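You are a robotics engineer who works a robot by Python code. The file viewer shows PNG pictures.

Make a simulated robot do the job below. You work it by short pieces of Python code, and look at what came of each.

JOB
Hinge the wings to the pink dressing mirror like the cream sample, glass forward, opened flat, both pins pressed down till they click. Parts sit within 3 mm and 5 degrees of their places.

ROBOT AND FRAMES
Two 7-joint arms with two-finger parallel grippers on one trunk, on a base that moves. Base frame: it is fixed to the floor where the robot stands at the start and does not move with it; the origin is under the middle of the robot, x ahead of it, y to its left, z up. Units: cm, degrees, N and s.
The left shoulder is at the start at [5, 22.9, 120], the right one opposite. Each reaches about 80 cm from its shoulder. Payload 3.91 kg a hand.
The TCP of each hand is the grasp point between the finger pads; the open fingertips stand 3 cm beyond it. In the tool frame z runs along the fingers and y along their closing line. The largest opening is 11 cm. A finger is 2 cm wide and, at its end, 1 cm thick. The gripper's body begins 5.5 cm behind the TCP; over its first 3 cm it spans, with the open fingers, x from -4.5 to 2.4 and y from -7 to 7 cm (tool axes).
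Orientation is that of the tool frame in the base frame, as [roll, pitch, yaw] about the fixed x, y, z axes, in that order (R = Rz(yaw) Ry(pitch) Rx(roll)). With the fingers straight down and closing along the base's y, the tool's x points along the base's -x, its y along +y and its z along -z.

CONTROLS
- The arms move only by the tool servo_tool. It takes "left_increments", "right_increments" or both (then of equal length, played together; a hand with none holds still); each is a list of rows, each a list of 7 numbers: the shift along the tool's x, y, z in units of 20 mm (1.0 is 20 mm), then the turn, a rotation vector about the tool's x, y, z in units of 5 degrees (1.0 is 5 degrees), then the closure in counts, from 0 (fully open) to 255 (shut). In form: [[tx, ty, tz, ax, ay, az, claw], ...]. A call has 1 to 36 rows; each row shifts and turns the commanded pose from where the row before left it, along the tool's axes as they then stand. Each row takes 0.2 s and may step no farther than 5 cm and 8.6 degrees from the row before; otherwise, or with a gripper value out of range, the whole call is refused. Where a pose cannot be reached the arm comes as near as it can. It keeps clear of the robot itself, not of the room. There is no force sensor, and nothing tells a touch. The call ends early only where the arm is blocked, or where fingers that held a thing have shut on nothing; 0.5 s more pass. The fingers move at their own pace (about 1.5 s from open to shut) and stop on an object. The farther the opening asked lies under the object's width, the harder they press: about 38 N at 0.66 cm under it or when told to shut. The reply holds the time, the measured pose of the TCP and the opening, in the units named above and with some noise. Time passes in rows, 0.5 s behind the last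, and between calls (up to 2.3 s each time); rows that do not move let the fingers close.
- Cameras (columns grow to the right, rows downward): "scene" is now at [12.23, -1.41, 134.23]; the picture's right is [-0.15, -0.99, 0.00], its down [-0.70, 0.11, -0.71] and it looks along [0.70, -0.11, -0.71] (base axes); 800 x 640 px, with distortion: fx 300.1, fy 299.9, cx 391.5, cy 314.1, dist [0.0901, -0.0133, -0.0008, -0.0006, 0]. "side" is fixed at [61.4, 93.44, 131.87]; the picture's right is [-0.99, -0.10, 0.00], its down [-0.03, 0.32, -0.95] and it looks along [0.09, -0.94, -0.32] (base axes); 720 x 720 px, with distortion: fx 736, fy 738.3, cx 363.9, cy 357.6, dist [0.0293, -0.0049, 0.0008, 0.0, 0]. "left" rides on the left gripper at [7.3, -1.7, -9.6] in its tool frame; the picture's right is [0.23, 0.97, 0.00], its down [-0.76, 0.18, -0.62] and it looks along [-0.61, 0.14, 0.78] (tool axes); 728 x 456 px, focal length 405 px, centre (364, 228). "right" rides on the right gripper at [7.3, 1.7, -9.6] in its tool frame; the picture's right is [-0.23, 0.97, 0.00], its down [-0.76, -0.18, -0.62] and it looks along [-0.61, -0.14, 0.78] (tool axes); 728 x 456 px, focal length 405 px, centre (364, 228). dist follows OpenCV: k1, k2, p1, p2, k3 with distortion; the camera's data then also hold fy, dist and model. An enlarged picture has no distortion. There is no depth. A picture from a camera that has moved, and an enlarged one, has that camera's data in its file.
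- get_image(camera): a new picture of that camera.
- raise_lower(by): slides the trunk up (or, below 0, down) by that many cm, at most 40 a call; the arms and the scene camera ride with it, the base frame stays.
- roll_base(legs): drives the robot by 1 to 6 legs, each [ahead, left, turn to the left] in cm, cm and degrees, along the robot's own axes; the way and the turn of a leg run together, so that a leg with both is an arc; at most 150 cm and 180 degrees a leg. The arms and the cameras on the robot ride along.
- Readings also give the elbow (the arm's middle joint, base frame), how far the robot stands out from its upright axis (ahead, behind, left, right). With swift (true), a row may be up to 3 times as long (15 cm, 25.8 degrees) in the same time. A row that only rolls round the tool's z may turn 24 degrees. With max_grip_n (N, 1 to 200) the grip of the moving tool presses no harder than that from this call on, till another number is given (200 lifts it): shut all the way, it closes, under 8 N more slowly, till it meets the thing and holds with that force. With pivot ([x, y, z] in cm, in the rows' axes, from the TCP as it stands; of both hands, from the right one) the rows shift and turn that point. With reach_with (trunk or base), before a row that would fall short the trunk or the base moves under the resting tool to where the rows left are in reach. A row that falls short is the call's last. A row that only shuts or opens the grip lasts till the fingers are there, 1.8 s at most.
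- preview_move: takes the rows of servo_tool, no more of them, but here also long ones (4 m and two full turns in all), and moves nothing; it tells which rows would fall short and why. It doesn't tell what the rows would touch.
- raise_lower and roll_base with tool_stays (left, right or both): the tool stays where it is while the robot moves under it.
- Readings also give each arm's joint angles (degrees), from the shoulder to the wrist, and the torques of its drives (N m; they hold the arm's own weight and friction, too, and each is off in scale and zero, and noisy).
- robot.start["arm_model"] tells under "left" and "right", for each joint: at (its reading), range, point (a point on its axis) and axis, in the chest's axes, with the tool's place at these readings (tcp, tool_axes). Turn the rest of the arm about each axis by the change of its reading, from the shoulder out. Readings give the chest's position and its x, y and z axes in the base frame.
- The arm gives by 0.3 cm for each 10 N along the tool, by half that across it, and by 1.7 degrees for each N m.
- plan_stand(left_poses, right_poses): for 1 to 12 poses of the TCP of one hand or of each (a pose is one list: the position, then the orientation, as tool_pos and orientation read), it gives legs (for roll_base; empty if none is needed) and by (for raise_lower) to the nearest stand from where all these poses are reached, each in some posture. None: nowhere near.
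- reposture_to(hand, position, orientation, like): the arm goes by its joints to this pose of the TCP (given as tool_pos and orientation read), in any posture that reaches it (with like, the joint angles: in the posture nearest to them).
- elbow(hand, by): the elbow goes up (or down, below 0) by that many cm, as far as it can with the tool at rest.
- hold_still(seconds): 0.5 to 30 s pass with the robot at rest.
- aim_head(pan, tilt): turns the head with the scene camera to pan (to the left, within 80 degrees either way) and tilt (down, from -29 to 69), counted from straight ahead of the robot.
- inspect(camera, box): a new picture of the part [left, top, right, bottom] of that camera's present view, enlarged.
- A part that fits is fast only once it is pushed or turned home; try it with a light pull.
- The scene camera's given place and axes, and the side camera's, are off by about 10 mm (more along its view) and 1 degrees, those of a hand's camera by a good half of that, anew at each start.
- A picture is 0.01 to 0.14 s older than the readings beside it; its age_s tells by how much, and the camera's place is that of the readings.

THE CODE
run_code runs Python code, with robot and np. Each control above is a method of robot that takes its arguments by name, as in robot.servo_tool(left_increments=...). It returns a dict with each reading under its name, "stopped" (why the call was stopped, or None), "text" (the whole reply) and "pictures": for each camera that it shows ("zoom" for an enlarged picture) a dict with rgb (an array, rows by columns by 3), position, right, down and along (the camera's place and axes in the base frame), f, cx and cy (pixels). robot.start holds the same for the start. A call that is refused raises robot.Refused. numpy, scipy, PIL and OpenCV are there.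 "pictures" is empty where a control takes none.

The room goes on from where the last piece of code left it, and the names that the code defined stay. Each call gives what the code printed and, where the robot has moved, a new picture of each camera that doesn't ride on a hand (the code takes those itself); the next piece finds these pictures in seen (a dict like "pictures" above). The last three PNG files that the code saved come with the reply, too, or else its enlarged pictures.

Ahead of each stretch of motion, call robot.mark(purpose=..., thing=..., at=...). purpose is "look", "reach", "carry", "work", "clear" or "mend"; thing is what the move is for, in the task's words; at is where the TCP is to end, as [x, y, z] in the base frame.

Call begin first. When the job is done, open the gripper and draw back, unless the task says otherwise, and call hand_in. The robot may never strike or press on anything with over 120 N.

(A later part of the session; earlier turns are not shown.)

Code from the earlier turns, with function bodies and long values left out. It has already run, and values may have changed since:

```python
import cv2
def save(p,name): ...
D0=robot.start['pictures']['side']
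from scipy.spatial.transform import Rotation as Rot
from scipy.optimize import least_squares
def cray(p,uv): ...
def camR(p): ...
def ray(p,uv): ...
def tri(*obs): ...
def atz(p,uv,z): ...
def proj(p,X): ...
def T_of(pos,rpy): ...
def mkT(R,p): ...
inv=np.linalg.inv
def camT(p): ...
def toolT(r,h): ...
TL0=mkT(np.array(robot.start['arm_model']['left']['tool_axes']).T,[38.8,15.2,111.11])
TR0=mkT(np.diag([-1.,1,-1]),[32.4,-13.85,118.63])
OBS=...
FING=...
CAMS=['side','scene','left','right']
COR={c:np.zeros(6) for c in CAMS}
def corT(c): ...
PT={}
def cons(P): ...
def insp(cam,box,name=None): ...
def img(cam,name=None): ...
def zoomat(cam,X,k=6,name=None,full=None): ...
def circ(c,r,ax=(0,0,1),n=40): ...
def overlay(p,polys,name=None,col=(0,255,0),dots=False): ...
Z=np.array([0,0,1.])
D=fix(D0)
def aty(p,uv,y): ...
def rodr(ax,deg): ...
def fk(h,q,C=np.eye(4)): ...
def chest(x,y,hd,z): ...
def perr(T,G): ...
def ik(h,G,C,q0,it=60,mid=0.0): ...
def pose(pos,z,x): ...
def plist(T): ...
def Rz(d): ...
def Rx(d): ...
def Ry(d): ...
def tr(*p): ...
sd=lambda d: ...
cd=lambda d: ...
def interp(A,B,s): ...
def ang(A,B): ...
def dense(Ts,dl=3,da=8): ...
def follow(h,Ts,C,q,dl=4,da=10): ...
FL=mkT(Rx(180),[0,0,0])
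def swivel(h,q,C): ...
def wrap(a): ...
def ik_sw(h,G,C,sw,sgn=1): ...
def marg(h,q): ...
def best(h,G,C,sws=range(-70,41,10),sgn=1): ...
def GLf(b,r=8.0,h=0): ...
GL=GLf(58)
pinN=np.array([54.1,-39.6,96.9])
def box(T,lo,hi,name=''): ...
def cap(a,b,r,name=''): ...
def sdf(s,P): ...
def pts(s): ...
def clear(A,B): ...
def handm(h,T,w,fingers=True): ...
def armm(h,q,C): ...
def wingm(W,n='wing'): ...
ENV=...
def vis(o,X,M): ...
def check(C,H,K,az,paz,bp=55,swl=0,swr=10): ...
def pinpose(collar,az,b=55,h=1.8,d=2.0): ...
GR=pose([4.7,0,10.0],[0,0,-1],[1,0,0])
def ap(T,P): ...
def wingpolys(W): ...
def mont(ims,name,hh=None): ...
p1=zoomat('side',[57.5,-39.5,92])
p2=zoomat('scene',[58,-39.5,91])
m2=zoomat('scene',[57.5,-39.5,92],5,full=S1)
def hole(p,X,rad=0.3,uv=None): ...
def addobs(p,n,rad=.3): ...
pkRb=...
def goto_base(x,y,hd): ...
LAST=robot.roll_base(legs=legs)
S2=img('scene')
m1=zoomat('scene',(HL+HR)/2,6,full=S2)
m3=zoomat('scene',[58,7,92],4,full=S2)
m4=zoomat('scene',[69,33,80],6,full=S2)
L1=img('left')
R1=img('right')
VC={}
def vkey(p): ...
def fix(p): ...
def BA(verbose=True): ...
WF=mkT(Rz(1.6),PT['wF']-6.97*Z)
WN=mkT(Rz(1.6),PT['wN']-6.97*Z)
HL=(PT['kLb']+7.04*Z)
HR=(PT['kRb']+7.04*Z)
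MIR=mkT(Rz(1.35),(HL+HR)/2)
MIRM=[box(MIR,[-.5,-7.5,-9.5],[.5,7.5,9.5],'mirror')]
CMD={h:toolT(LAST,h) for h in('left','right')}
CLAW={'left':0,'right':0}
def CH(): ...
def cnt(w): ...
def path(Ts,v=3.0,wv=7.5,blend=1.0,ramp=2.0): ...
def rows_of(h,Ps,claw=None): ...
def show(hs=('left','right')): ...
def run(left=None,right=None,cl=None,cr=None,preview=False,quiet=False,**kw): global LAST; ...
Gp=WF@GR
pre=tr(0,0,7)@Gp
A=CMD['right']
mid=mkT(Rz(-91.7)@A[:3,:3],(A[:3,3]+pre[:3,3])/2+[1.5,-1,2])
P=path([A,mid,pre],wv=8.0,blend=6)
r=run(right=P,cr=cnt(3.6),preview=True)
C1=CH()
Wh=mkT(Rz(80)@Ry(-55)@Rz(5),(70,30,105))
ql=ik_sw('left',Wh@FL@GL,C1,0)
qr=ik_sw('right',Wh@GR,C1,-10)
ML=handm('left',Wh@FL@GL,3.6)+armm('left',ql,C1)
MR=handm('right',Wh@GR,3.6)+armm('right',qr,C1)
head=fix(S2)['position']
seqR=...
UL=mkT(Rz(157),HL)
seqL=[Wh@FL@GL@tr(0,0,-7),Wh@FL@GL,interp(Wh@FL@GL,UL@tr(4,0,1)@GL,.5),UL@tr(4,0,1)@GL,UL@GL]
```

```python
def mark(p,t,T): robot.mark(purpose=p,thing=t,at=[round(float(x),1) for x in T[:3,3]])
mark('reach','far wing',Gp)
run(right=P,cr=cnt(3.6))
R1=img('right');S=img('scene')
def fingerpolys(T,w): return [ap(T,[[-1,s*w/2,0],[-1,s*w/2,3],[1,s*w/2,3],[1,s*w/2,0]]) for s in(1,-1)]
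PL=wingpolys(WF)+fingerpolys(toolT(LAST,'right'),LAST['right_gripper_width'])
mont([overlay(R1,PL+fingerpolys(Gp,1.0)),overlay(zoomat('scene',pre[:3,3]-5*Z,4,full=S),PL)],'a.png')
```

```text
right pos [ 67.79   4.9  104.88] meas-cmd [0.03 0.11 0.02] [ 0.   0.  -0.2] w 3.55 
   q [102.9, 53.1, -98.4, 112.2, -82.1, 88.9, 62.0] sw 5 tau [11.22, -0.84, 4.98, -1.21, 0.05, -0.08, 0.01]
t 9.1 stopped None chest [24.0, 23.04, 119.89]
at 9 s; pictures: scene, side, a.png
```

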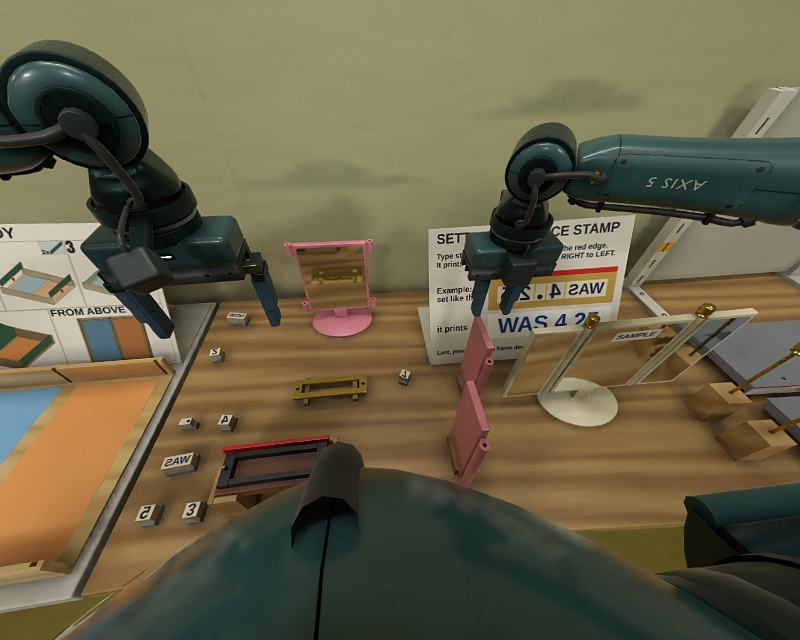

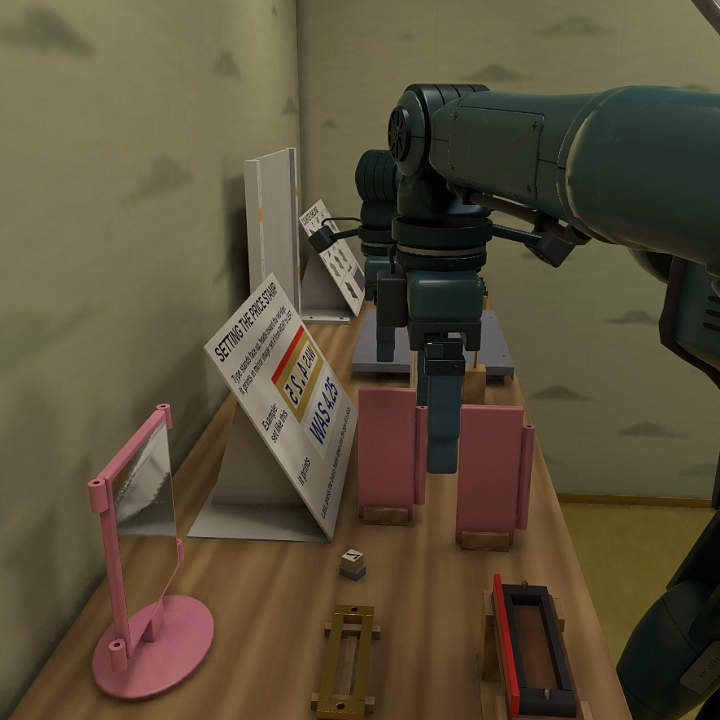

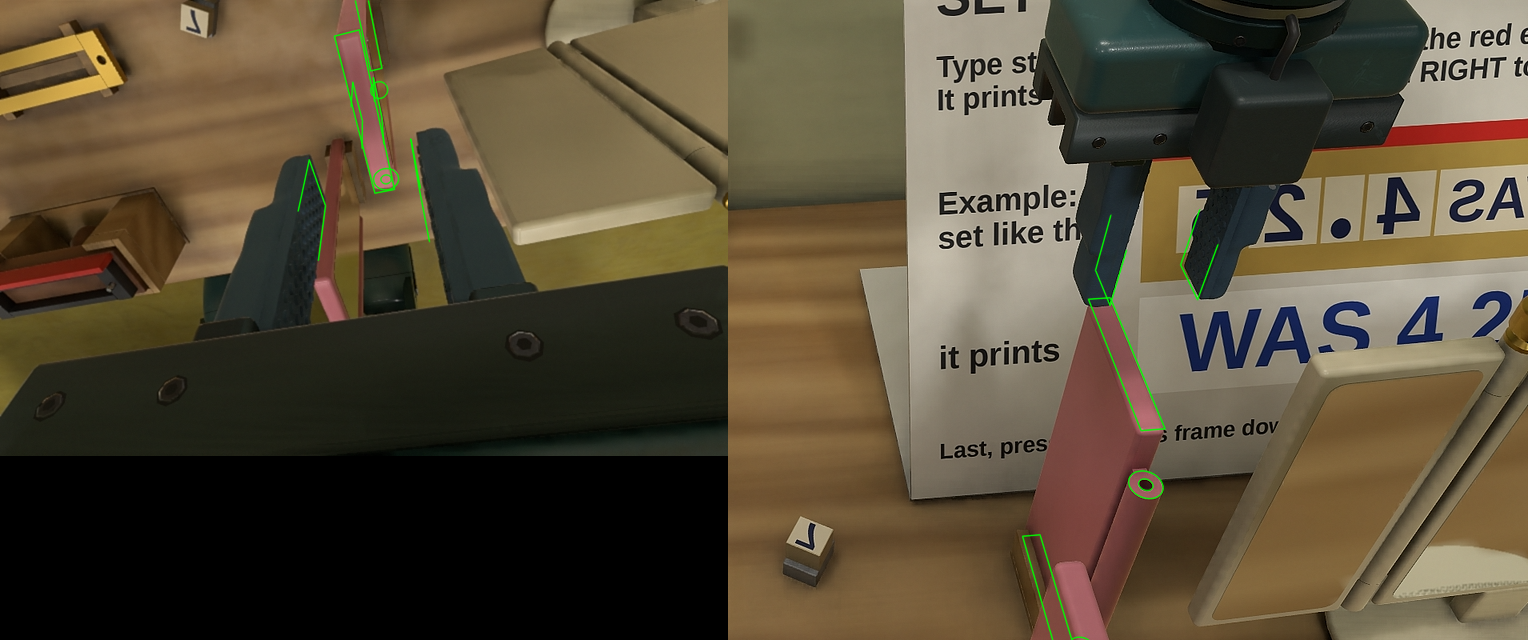

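```python
CMD['right']=tr(0.01,0.06,0)@CMD['right']
P=path([CMD['right'],Gp],v=2.0); n=len(P)
run(right=P+[Gp],cr=[CLAW['right']]*n+[255],max_grip_n=28)
mark('carry','far wing',Wh@GR)
up=tr(0,0,4)@Gp
if 0.6<LAST['right_gripper_width']<1.3: run(right=path([Gp,up],v=1.5))
S=img('scene');Wn=toolT(LAST,'right')@inv(GR)
mont([overlay(zoomat('scene',Wn[:3,3],4,full=S),wingpolys(Wn)),overlay(zoomat('side',Wn[:3,3]+[3,0,-2],3.5,full=D0),wingpolys(Wn))],'a.png')
```

```text
right pos [67.86  4.79 97.75] meas-cmd [ 0.1  -0.   -0.11] [-0.   0.1  0.1] w 1.16 
   q [94.9, 53.0, -101.9, 112.3, -90.2, 81.5, 62.4] sw 7 tau [11.32, 0.41, 4.8, -1.15, 0.09, 0.0, 0.05]
t 11.9 stopped None chest [24.0, 23.04, 119.89]
right pos [ 67.64   4.58 101.81] meas-cmd [-0.12 -0.21 -0.05] [-0.   0.1  0.1] w 1.16 
   q [99.7, 53.3, -100.3, 112.7, -85.6, 85.6, 62.1] sw 6 tau [12.3, -0.05, 5.3, -1.58, 0.12, -0.03, 0.04]
t 13.2 stopped None chest [24.02, 23.04, 119.94]
at 13 s; pictures: scene, side, a.png
```

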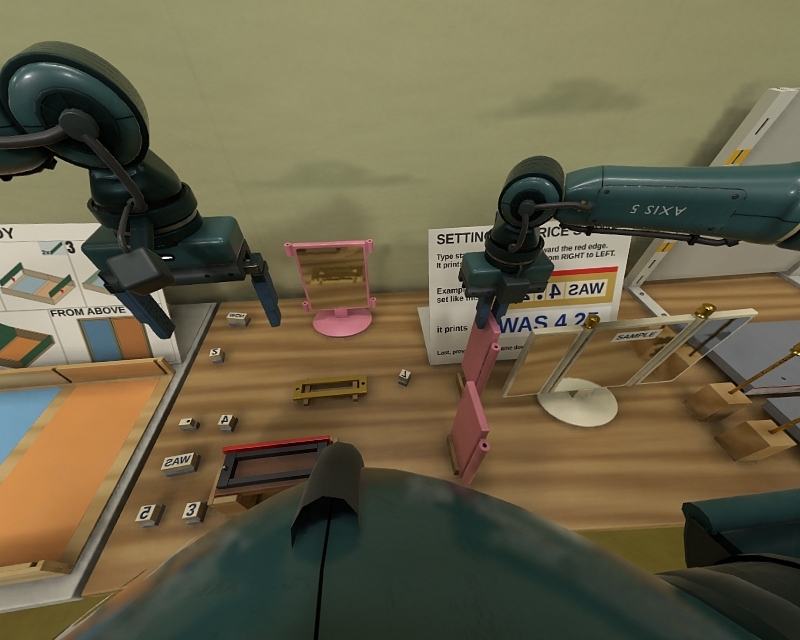

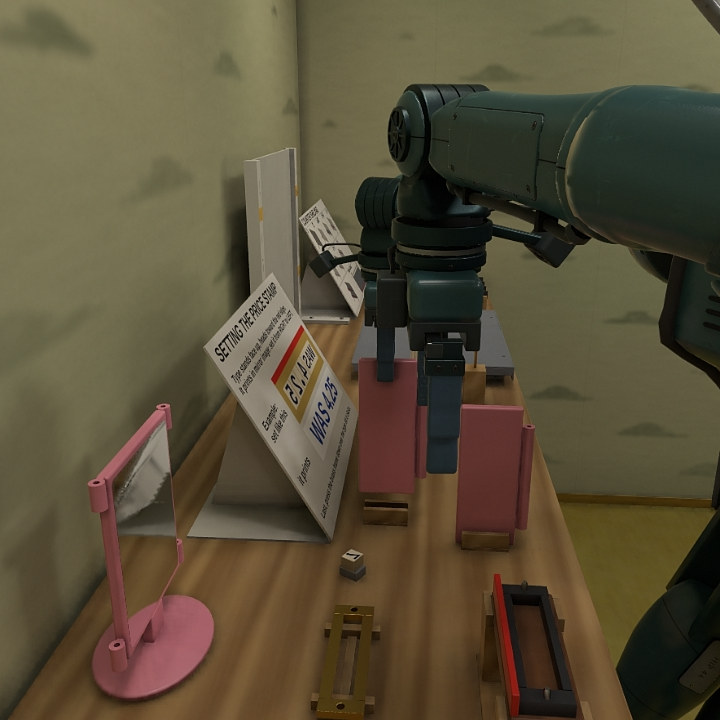

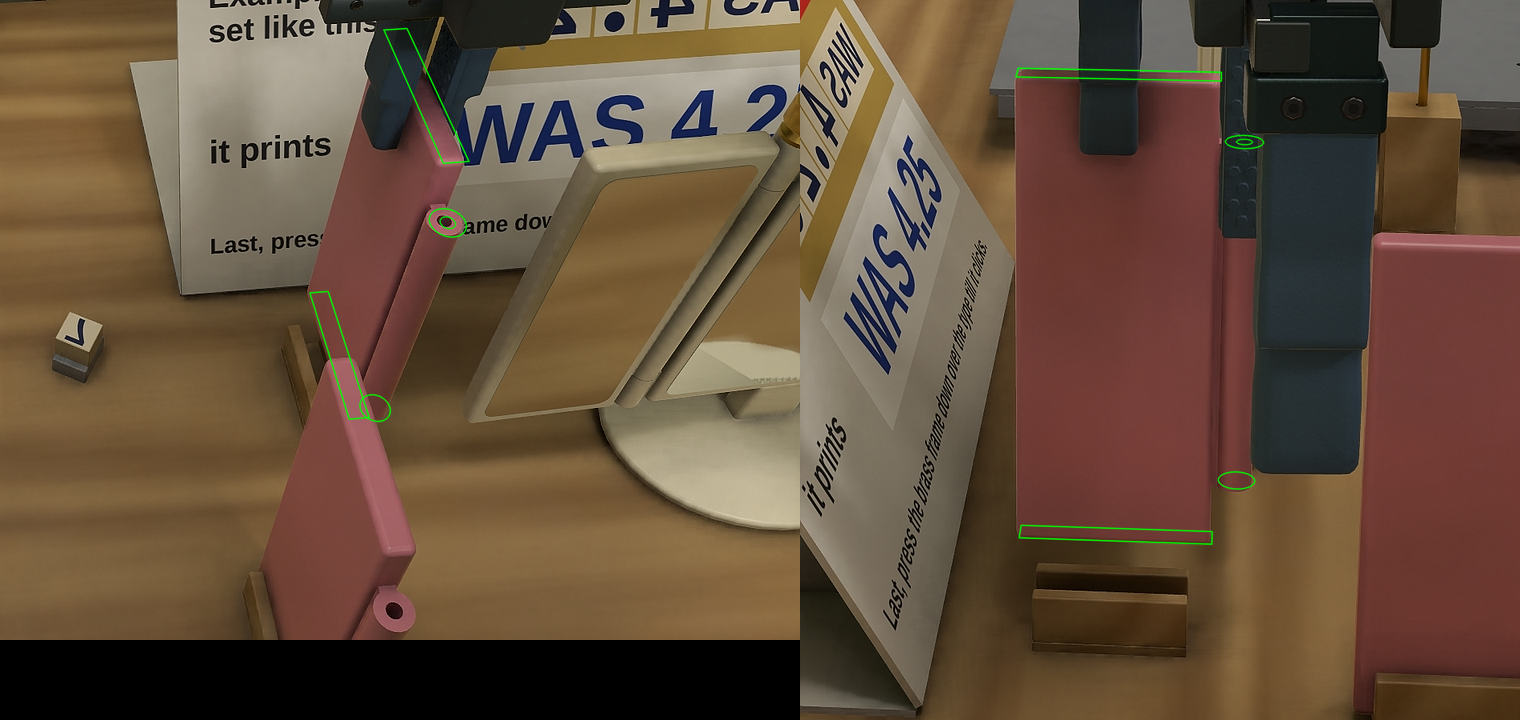

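```python
Th=Wh@GR; A=CMD['right']
PR=path([A,tr(0,1,4)@interp(A,Th,.3),Th],v=3,wv=7,blend=3)
Lh=Wh@FL@GL; Lpre=Lh@tr(0,0,-7); B=CMD['left']
PLf=path([B,tr(0,1,3)@interp(B,Lpre,.4),Lpre],v=1.5,wv=7,blend=3)
def pathcheck(PLf,PR,wl,wr,heldL=None,heldR=None,env=None,step=1,swl=5,swr=5):
    n=max(len(PLf),len(PR));C=CH();out=[]
    for i in list(range(0,n,step))+[n-1]:
        TL=PLf[min(i,len(PLf)-1)];TR=PR[min(i,len(PR)-1)]
        ql=ik_sw('left',TL,C,swl);qr=ik_sw('right',TR,C,swr)
        ML=handm('left',TL,wl)+(armm('left',ql,C) if ql is not None else [])+(heldL(TL) if heldL else [])
        MR=handm('right',TR,wr)+(armm('right',qr,C) if qr is not None else [])+(heldR(TR) if heldR else [])
        out.append((clear(ML,MR)+(i,),clear(ML,env)+(i,),clear(MR,env)+(i,)))
    res=[min(o[k] for o in out) for k in range(3)];print(len(PLf),len(PR),res);return res
res=pathcheck(PLf,PR,4,1.2,heldR=lambda T:wingm(T@inv(GR),'held'),env=ENV+MIRM+wingm(WN))
if min(r[0] for r in res)>2:
    run(left=PLf,right=PR,cl=cnt(4.0))
    S=img('scene');Wn=toolT(LAST,'right')@inv(GR);L1=img('left')
    mont([overlay(zoomat('scene',Wn[:3,3]+3*Z,3,full=S),wingpolys(Wh)),overlay(L1,wingpolys(Wh))],'a.png')
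```

```text
16 16 [(2.9, 'left tip', 'held', 15), (18.5, 'left rail', 'mirror', 15), (4.0, 'right finger', 'sample', 0)]
left pos [ 70.63  40.94 114.29] meas-cmd [-0.08 -0.11  0.05] [ 0.04 -0.08  0.28] w 4.02 
   q [90.9, 52.6, -88.3, 87.3, -25.3, 68.7, -82.1] sw -1 tau [13.16, 0.33, 6.62, 0.08, 0.68, -0.31, -0.01]
right pos [ 68.62  24.54 114.55] meas-cmd [-0.02 -0.11 -0.02] [ 0.11  0.05 -0.39] w 1.16 
   q [89.0, 46.5, -78.4, 114.4, -78.5, 45.5, -14.0] sw -7 tau [12.96, 1.55, 6.24, -1.48, 0.25, -1.24, 0.02]
t 16.7 stopped None chest [24.01, 23.05, 119.93]
at 17 s; pictures: scene, side, a.png
```

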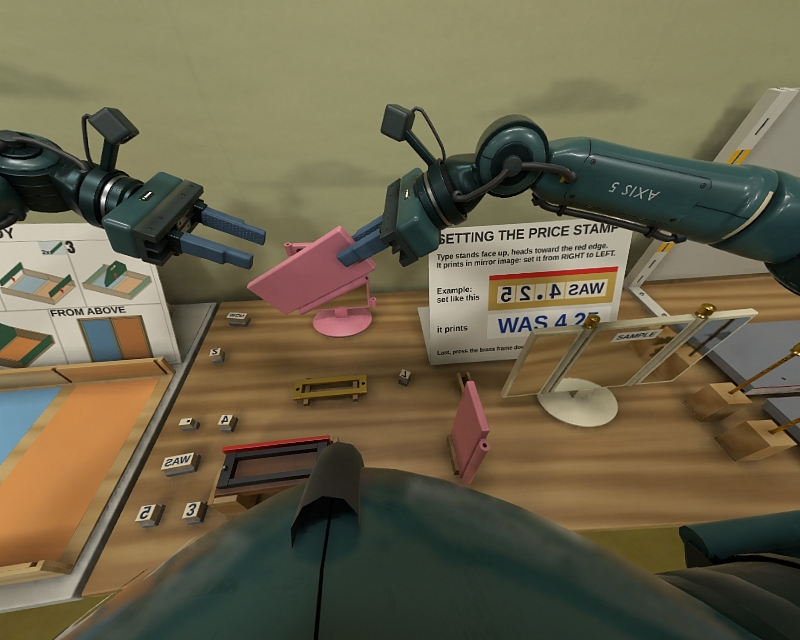

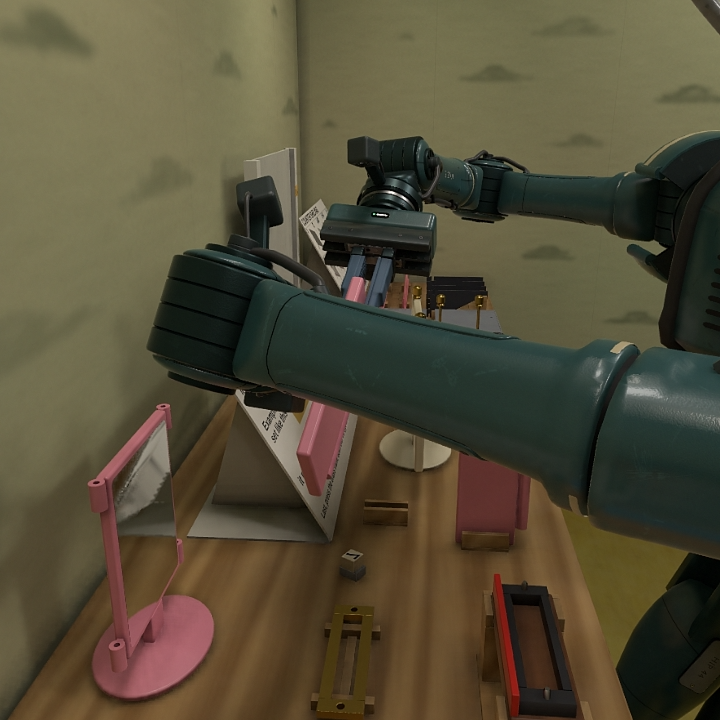

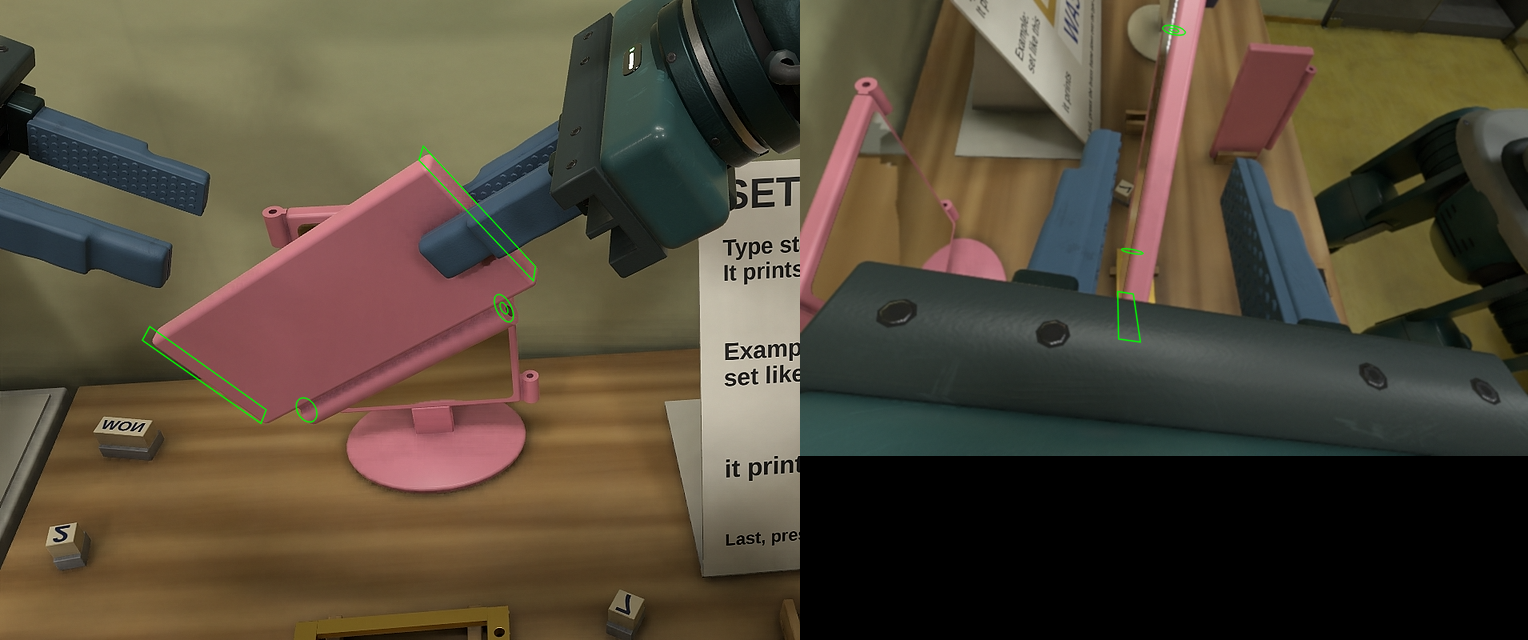

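```python
CMD['right']=tr(-0.02,-0.07,-0.02)@CMD['right']
Lh2=tr(0,-0.05,-0.12)@Lh
mark('reach','far wing (hand-over to turn it over)',Lh2)
P=path([CMD['left'],Lh2],v=2.0);n=len(P)
run(left=P+[Lh2],cl=[CLAW['left']]*n+[255],max_grip_n=32);show(('right',))
S=img('scene')
mont([overlay(zoomat('scene',Wh[:3,3]+3*Z,3,full=S),wingpolys(Wh)),overlay(img('left'),wingpolys(Wh))],'a.png')
```

```text
left pos [ 70.18  34.58 111.36] meas-cmd [ 0.07  0.01 -0.05] [ 0.15 -0.04  0.1 ] w 1.18 
   q [89.1, 47.4, -90.9, 92.4, -27.1, 57.7, -80.9] sw 1 tau [13.24, -0.63, 6.58, 0.4, 0.49, 0.14, -0.09]
t 19.7 stopped None chest [23.94, 22.98, 120.0]
right pos [ 68.59  24.52 114.55] meas-cmd [-0.03 -0.06 -0.  ] [ 0.01  0.17 -0.03] w 1.16 
   q [88.9, 46.4, -78.4, 114.3, -78.2, 45.6, -14.4] sw -7 tau [12.77, 1.21, 6.37, -2.19, -0.04, -1.35, 0.19]
t 19.7 stopped None chest [23.94, 22.98, 120.0]
at 20 s; pictures: scene, side, a.png
```

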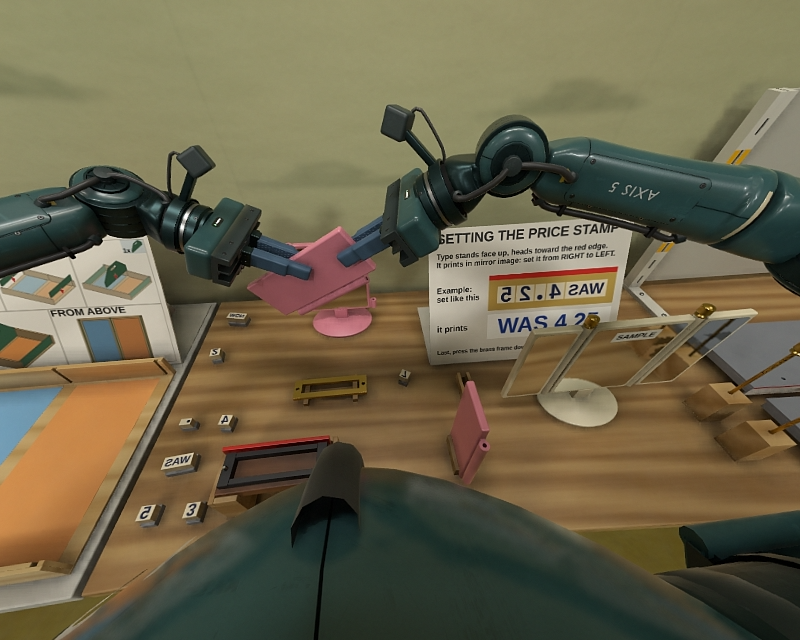

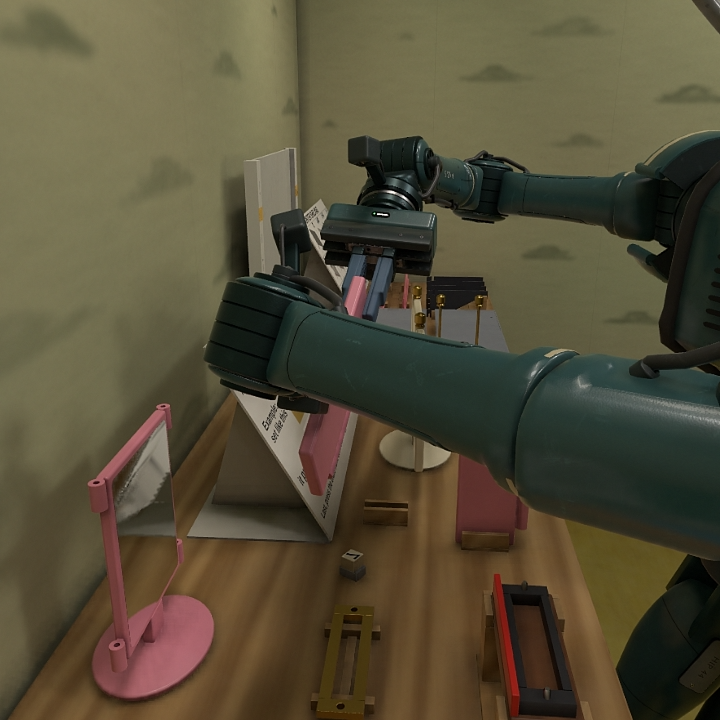

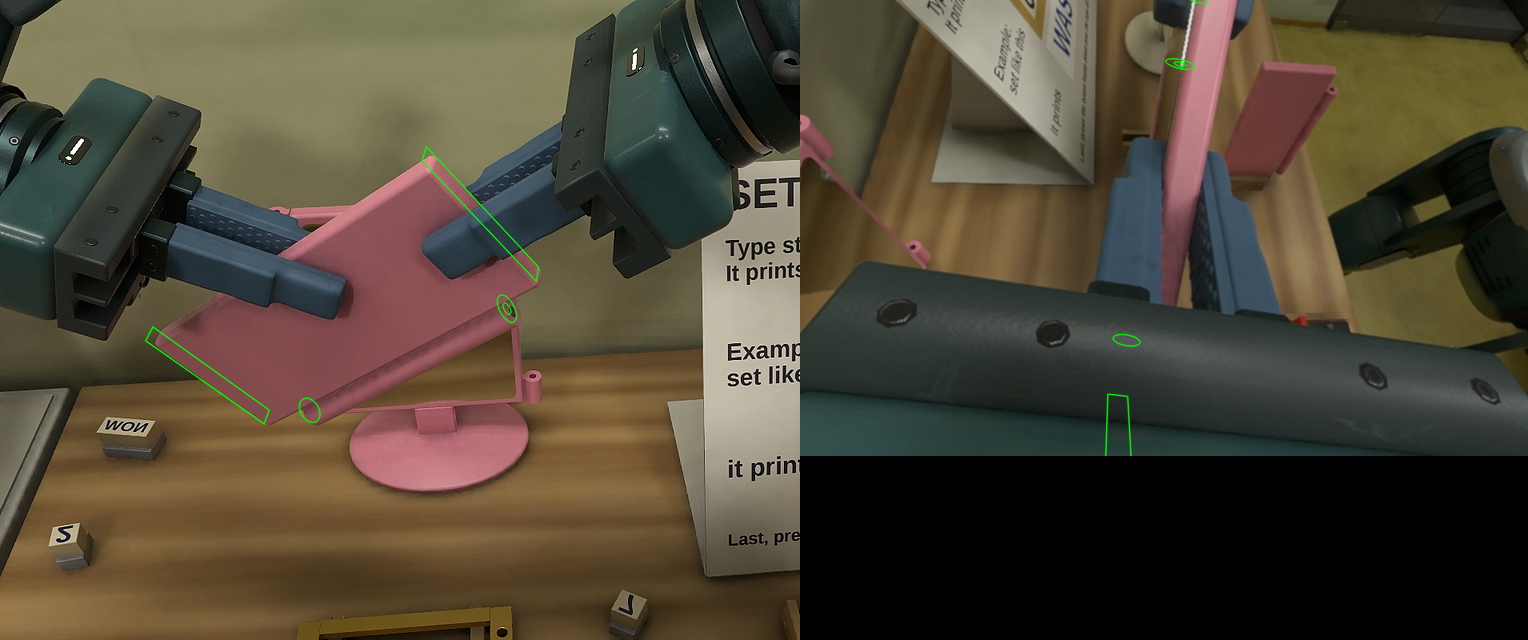

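```python
kF=tri((fix(p1),(251,167)),(fix(m2),(454,124)),(fix(p2),(428,115)));kN=tri((fix(p1),(481,172)),(fix(m2),(633,284)));print(kF,kN)
sF=tri((fix(p1),(234,574)),(fix(m2),(226,353)),(fix(p2),(328,383)));sN=tri((fix(p1),(457,580)),(fix(m2),(356,505)),(fix(p2),(409,503)));print(sF,sN)
def pinframe(knob,low,hk=1.35):
    z=(knob-low)/np.linalg.norm(knob-low);return pose(knob-hk*z,z,[1,0,0])
PN=pinframe(kN[0],sN[0]);PF=pinframe(kF[0],sF[0]);print(PN,PF)
PLEN=18.4
def pinpolys(Pn,L=None):
    L=L or PLEN
    return [ap(Pn,circ([0,0,z],r)) for z,r in((0,.7),(.75,.8),(1.9,.8),(-L,.22))]+[ap(Pn,[[0,0,2.25],[0,0,-L]])]
PL=pinpolys(PN)+pinpolys(PF)
mont([overlay(p1,PL),overlay(m2,PL)],'a.png')
def pinm(Pn,n='pin'): return [cap(ap(Pn,[0,0,1.5]),ap(Pn,[0,0,.7]),.85,n+' knob'),cap(ap(Pn,[0,0,0]),ap(Pn,[0,0,-PLEN]),.25,n+' shaft')]
GPN=pinpose(PN[:3,3],-22); preN=GPN@tr(0,0,-5)
A=CMD['right']
PR=[A]+path([A,A@tr(0,0,-6),pinpose([64,-8,114],35),pinpose([56,-30,108],-8),preN],v=3.8,wv=7,blend=2)
UL=mkT(Rz(157),HL);B=CMD['left'];Lp=UL@tr(3,0,0)@GL
PLf=[B]*4+path([B,tr(-3,3,3)@interp(B,Lp,.5),tr(0,0,1)@UL@tr(6,0,0)@GL,Lp],v=3,wv=7,blend=3)
res=pathcheck(PLf[3:],PR[3:],1.2,4,heldL=lambda T:wingm(T@inv(GL),'held'),env=ENV+MIRM+wingm(WN)+pinm(PN)+pinm(PF))
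run(left=PLf,right=PR,preview=True);
```

```text
(array([ 60.95, -39.22,  98.27]), array([0.05, 0.03, 0.03])) (array([ 53.93, -39.42,  98.23]), array([0.06, 0.06]))
(array([ 61.12, -39.45,  84.97]), array([0.02, 0.04, 0.02])) (array([ 54.1 , -39.58,  84.97]), array([0.03, 0.02, 0.01]))
[[  1.    -0.    -0.01  53.95]
 [  0.     1.     0.01 -39.44]
 [  0.01  -0.01   1.    96.88]
 [  0.     0.     0.     1.  ]] [[  1.     0.    -0.01  60.97]
 [  0.     1.     0.02 -39.24]
 [  0.01  -0.02   1.    96.92]
 [  0.     0.     0.     1.  ]]
25 19 [(4.6, 'held', 'right tip', 0), (2.2, 'held tube', 'mirror', 24), (3.7, 'right tip', 'pin knob', 17)]
28 rows: every row is in reach
at 20 s; pictures: scene, side, a.png
```

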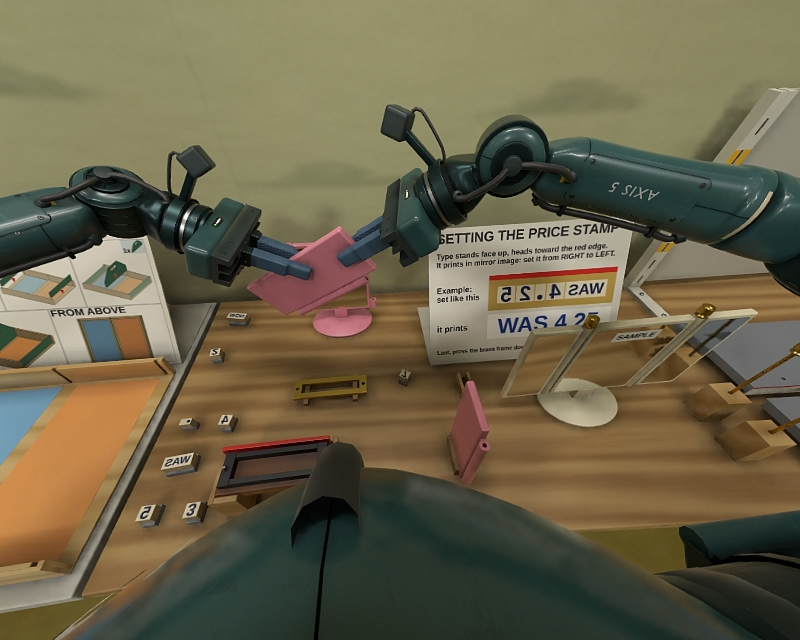

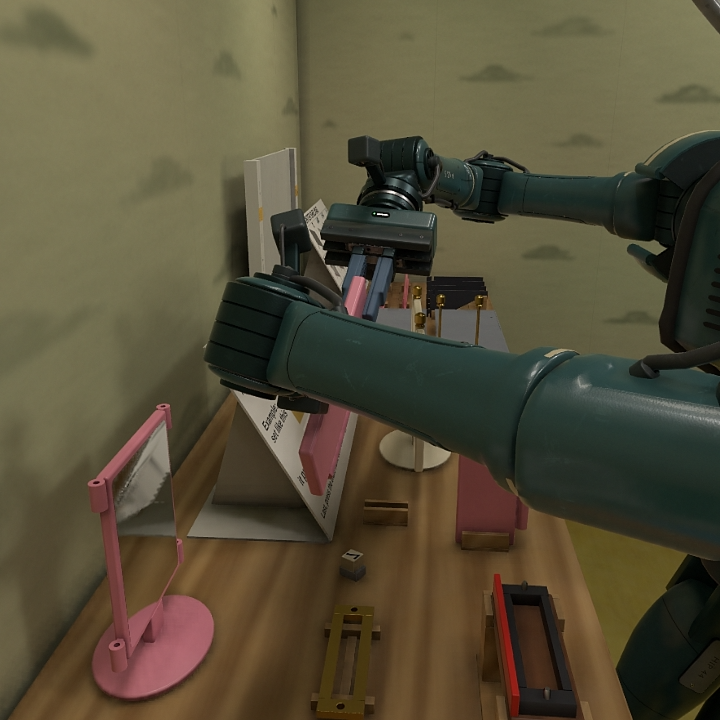

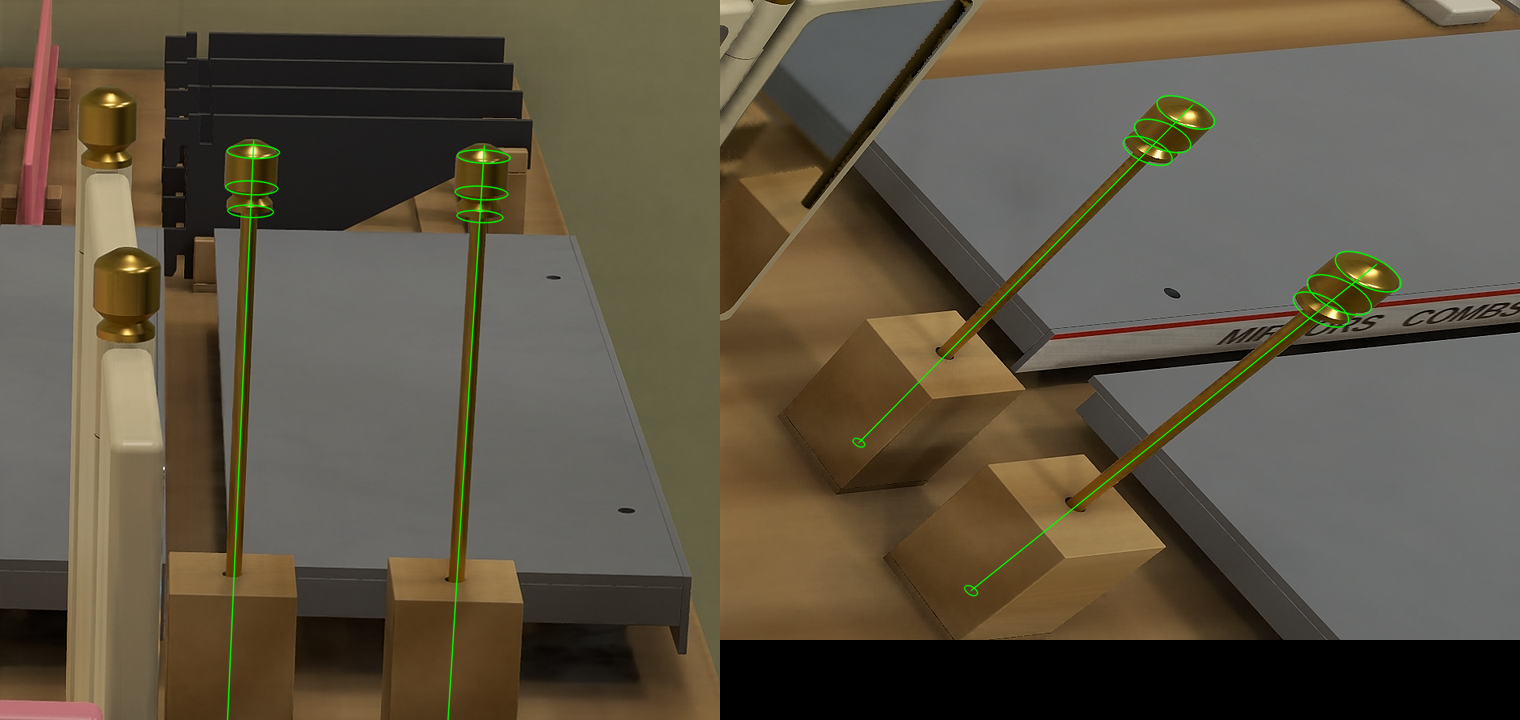

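```python
PN=PN@tr(0,0,.06);PF=PF@tr(0,0,.03)
GP=pose(np.array([0,0,1.72])-1.9*np.array([sd(55),0,-cd(55)]),[sd(55),0,-cd(55)],Z)
GPN=PN@mkT(Rz(-22),[0,0,0])@GP; preN=GPN@tr(0,0,-4)
A=CMD['right']
mark('clear','far wing (now in the left hand)',A@tr(0,0,-6))
run(right=[A],cr=cnt(4.0),quiet=True)
PR=path([A,A@tr(0,0,-6),pinpose([64,-8,114],35),pinpose([56,-30,108],-8),preN],v=3.2,wv=6,blend=2)
PLf=PLf[1:]
mark('carry','left wing to the left hinge; right hand on to the pin',Lp)
run(left=PLf,right=PR)
```

```text
left pos [79.53 44.61 92.2 ] meas-cmd [-0.14 -0.22 -0.03] [-0.13  0.38  0.28] w 1.18 
   q [67.9, 51.0, -93.9, 100.7, -160.8, 26.9, -116.3] sw 3 tau [13.44, 1.87, 6.73, 2.08, -0.61, -0.52, 0.1]
right pos [ 49.27 -37.33 102.  ] meas-cmd [-0.14  0.24  0.03] [0.24 0.05 0.05] w 3.96 
   q [89.9, 146.7, -105.1, 121.8, -105.5, 21.4, 8.5] sw 8 tau [-5.54, 0.87, 5.42, -0.07, 0.05, -0.85, 0.04]
t 26.4 stopped None chest [23.94, 22.99, 120.03]
at 26 s; pictures: scene, side
```

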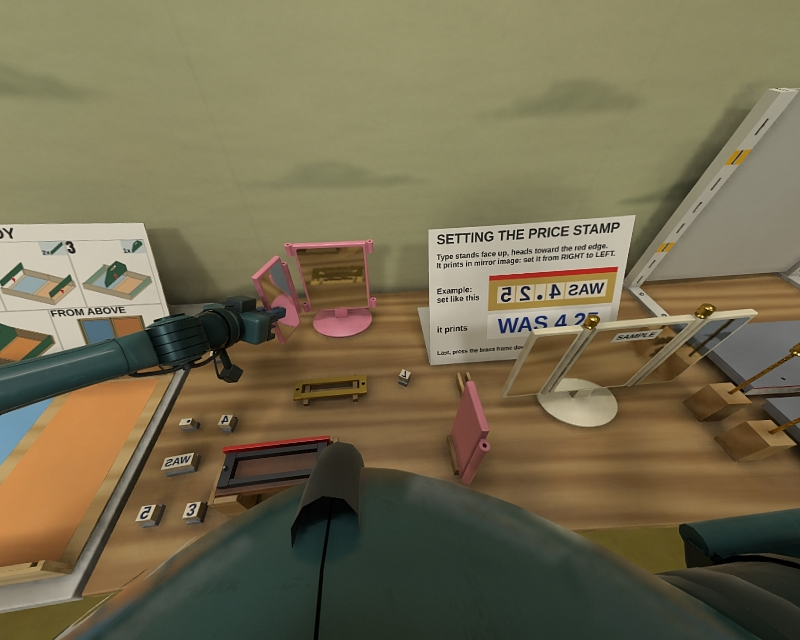

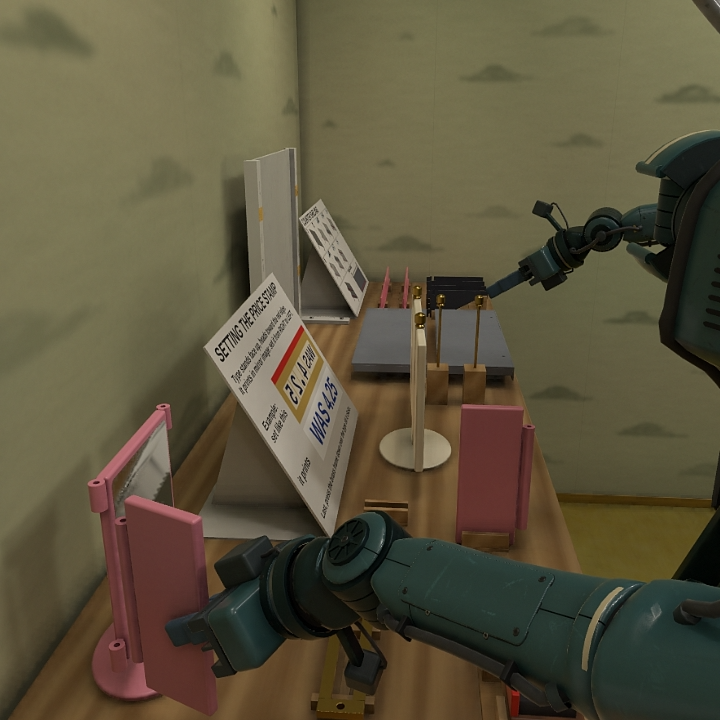

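```python
S=img('scene');R1=img('right');L1=img('left')
TRm=toolT(LAST,'right');TLm=toolT(LAST,'left')
print(inv(TRm)@camT(R1),inv(TLm)@camT(L1))
PL=pinpolys(PN)+pinpolys(PF)+fingerpolys(TRm,3.96)
zr=zoomat('right',PN[:3,3]+Z,2.5,full=R1)
mont([overlay(R1,PL),overlay(zr,PL),overlay(zoomat('side',PN[:3,3],6,full=D0),PL)[132:588,200:]],'a.png')
Wn=TLm@inv(GL)
def knuck(): return [circ(PT[n],r) for n in('kLt','kLb','kRt','kRb') for r in(.7,.29)]
ws=zoomat('scene',Wn[:3,3],6,full=S);wl=zoomat('left',Wn[:3,3]-7*Z,2,full=L1)
wd1=zoomat('side',Wn[:3,3]+7*Z,6,full=D0);wd2=zoomat('side',Wn[:3,3]-7*Z,6,full=D0)
PL=wingpolys(Wn)+knuck()
mont([overlay(ws,PL),overlay(wl,PL)],'b.png');mont([overlay(wd1,PL),overlay(wd2,PL)],'c.png')
```

```text
[[-0.23 -0.76 -0.61  7.3 ]
 [ 0.97 -0.18 -0.14  1.69]
 [-0.   -0.62  0.78 -9.58]
 [ 0.    0.    0.    1.  ]] [[ 0.23 -0.76 -0.61  7.24]
 [ 0.97  0.18  0.14 -1.63]
 [ 0.   -0.62  0.78 -9.57]
 [ 0.    0.    0.    1.  ]]
at 26 s; pictures: a.png, b.png, c.png
```

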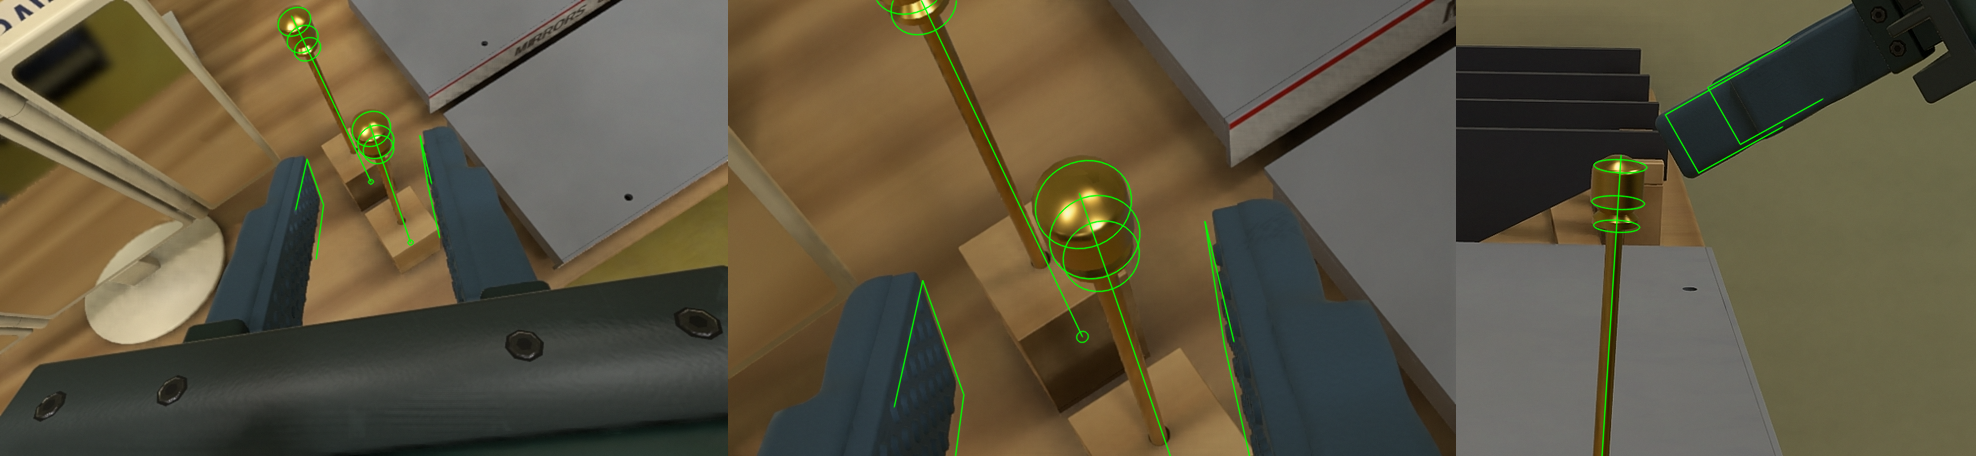

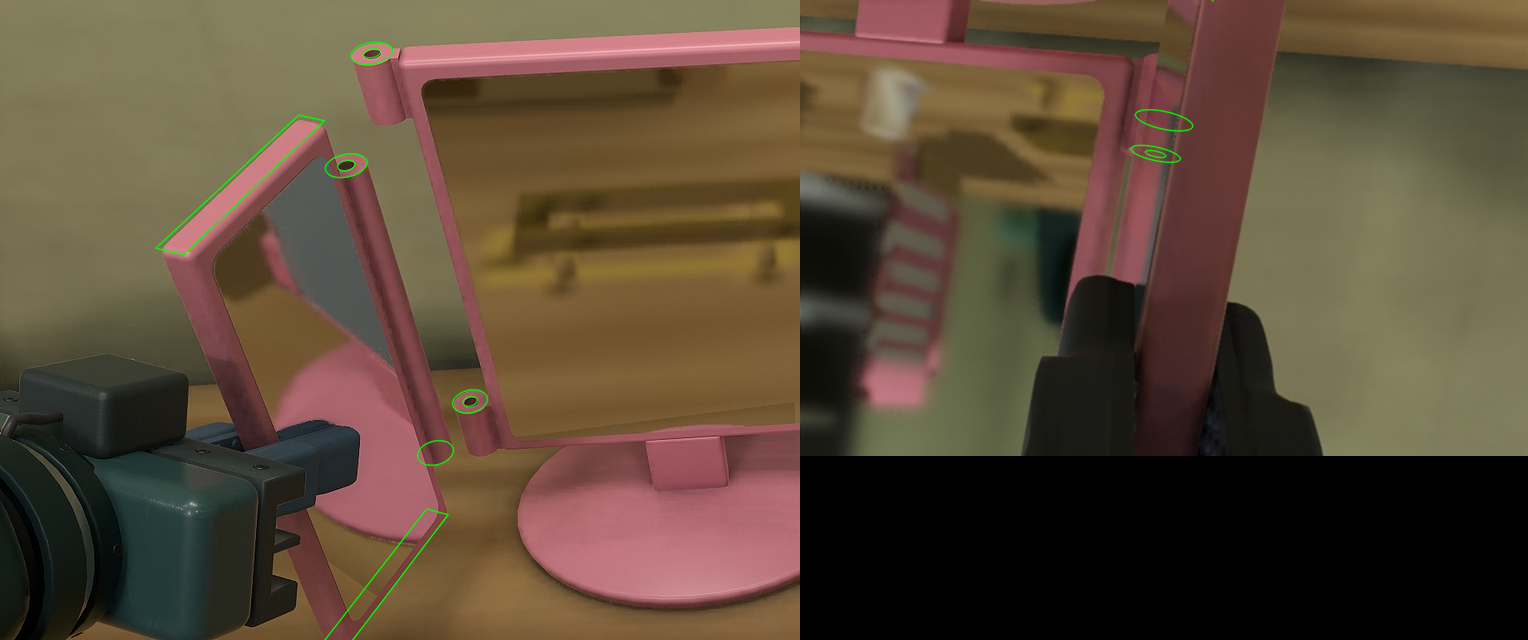

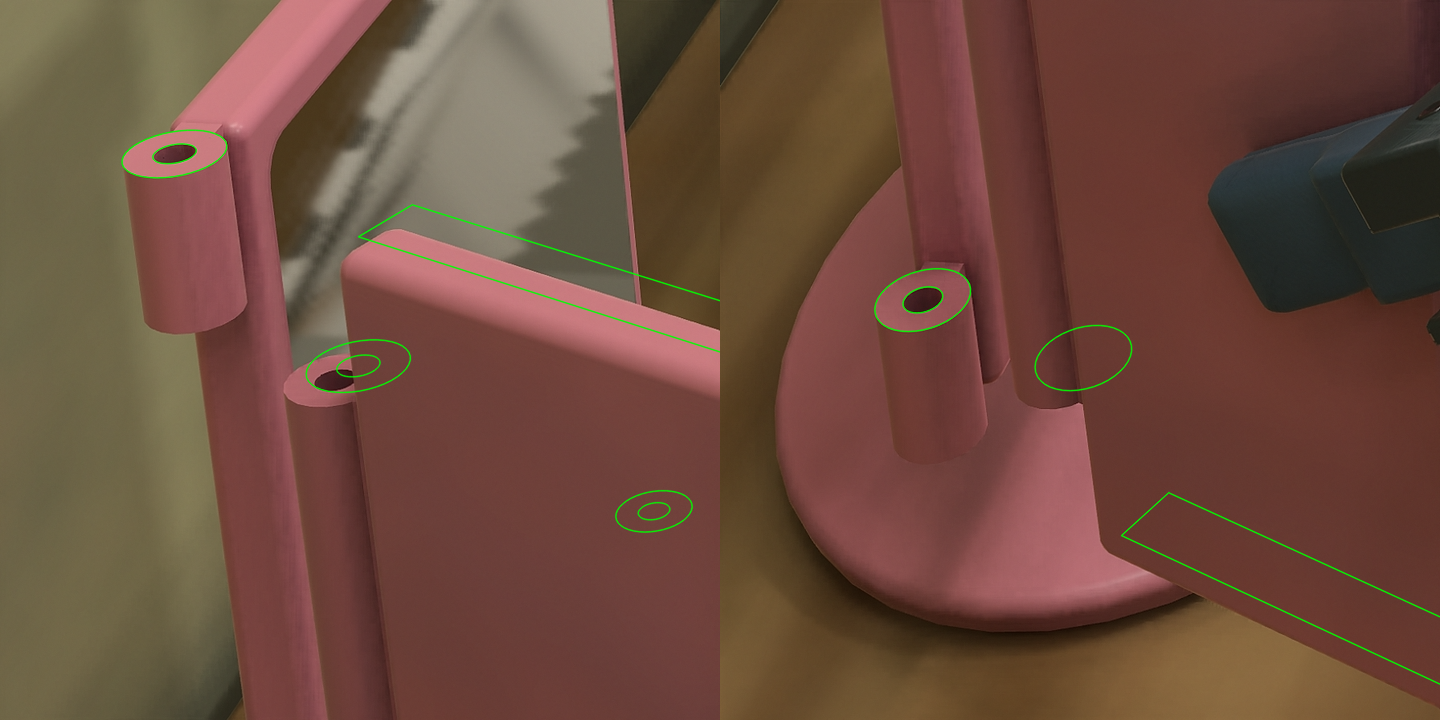

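```python
def crop(p,X,half,k=None,out=480):
    """magnified crop round a 3D point; half in cm"""
    q=fix(p);u=proj(q,X);s=p['f']/((np.array(X)-q['position'])@q['along']);k=out/(2*half*s)
    M=np.array([[k,0,out/2-k*u[0]],[0,k,out/2-k*u[1]]]);c=dict(p)
    c['rgb']=cv2.warpAffine(np.asarray(p['rgb']).astype('uint8'),M,(out,out),flags=cv2.INTER_CUBIC)
    c['f']=p['f']*k;c['cx']=k*p['cx']+M[0,2];c['cy']=k*p['cy']+M[1,2];return c
def enh(c):
    c=dict(c);a=np.asarray(c['rgb']).astype(float);lo,hi=np.percentile(a,1),np.percentile(a,99.7);c['rgb']=(np.clip((a-lo)/(hi-lo),0,1)**.85*255).astype('uint8');return c
def T3(*obs): return tri(*[(fix(p),uv) for p,uv in obs])
print(hole(ws,Wn[:3,3]+6.97*Z))
top=T3((ws,hole(ws,Wn[:3,3]+6.97*Z)),(wd1,(335.5,380)));bot=T3((ws,(435.5,452.3)),(wd2,(342.5,376)));print(top,bot,top[0]-bot[0])
top,bot=top[0],bot[0]
PL=[circ(top,.7),circ(top,.29,n=20),circ(bot,.7)]+knuck()+[circ(PT['kLt']-2.48*Z,.7)]
mont([overlay(enh(crop(p,X,1.5)),PL,dots=True) for p,X in((ws,top),(ws,bot),(ws,PT['kLt']-1.7*Z))],'a.png')
mont([overlay(enh(crop(p,X,1.5)),PL,dots=True) for p,X in((wd1,top),(wd2,bot),(wd1,PT['kLt']-1.7*Z))],'b.png')
for n,p in(('kLt',ws),('kLb',ws),('kLt',wd1),('kLb',wd2)): print(n,np.array(hole(p,PT[n]))-proj(fix(p),PT[n]))
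```

```text
(np.float64(338.2334679445024), np.float64(170.63558534812086))
(array([87.09, 41.85, 98.96]), array([0.12, 0.12])) (array([87.18, 41.59, 84.89]), array([0., 0.])) [-0.09  0.26 14.07]
kLt [0.8  1.26]
kLb [1.24 0.8 ]
kLt [0.6  0.22]
kLb [0.18 0.4 ]
at 26 s; pictures: a.png, b.png
```

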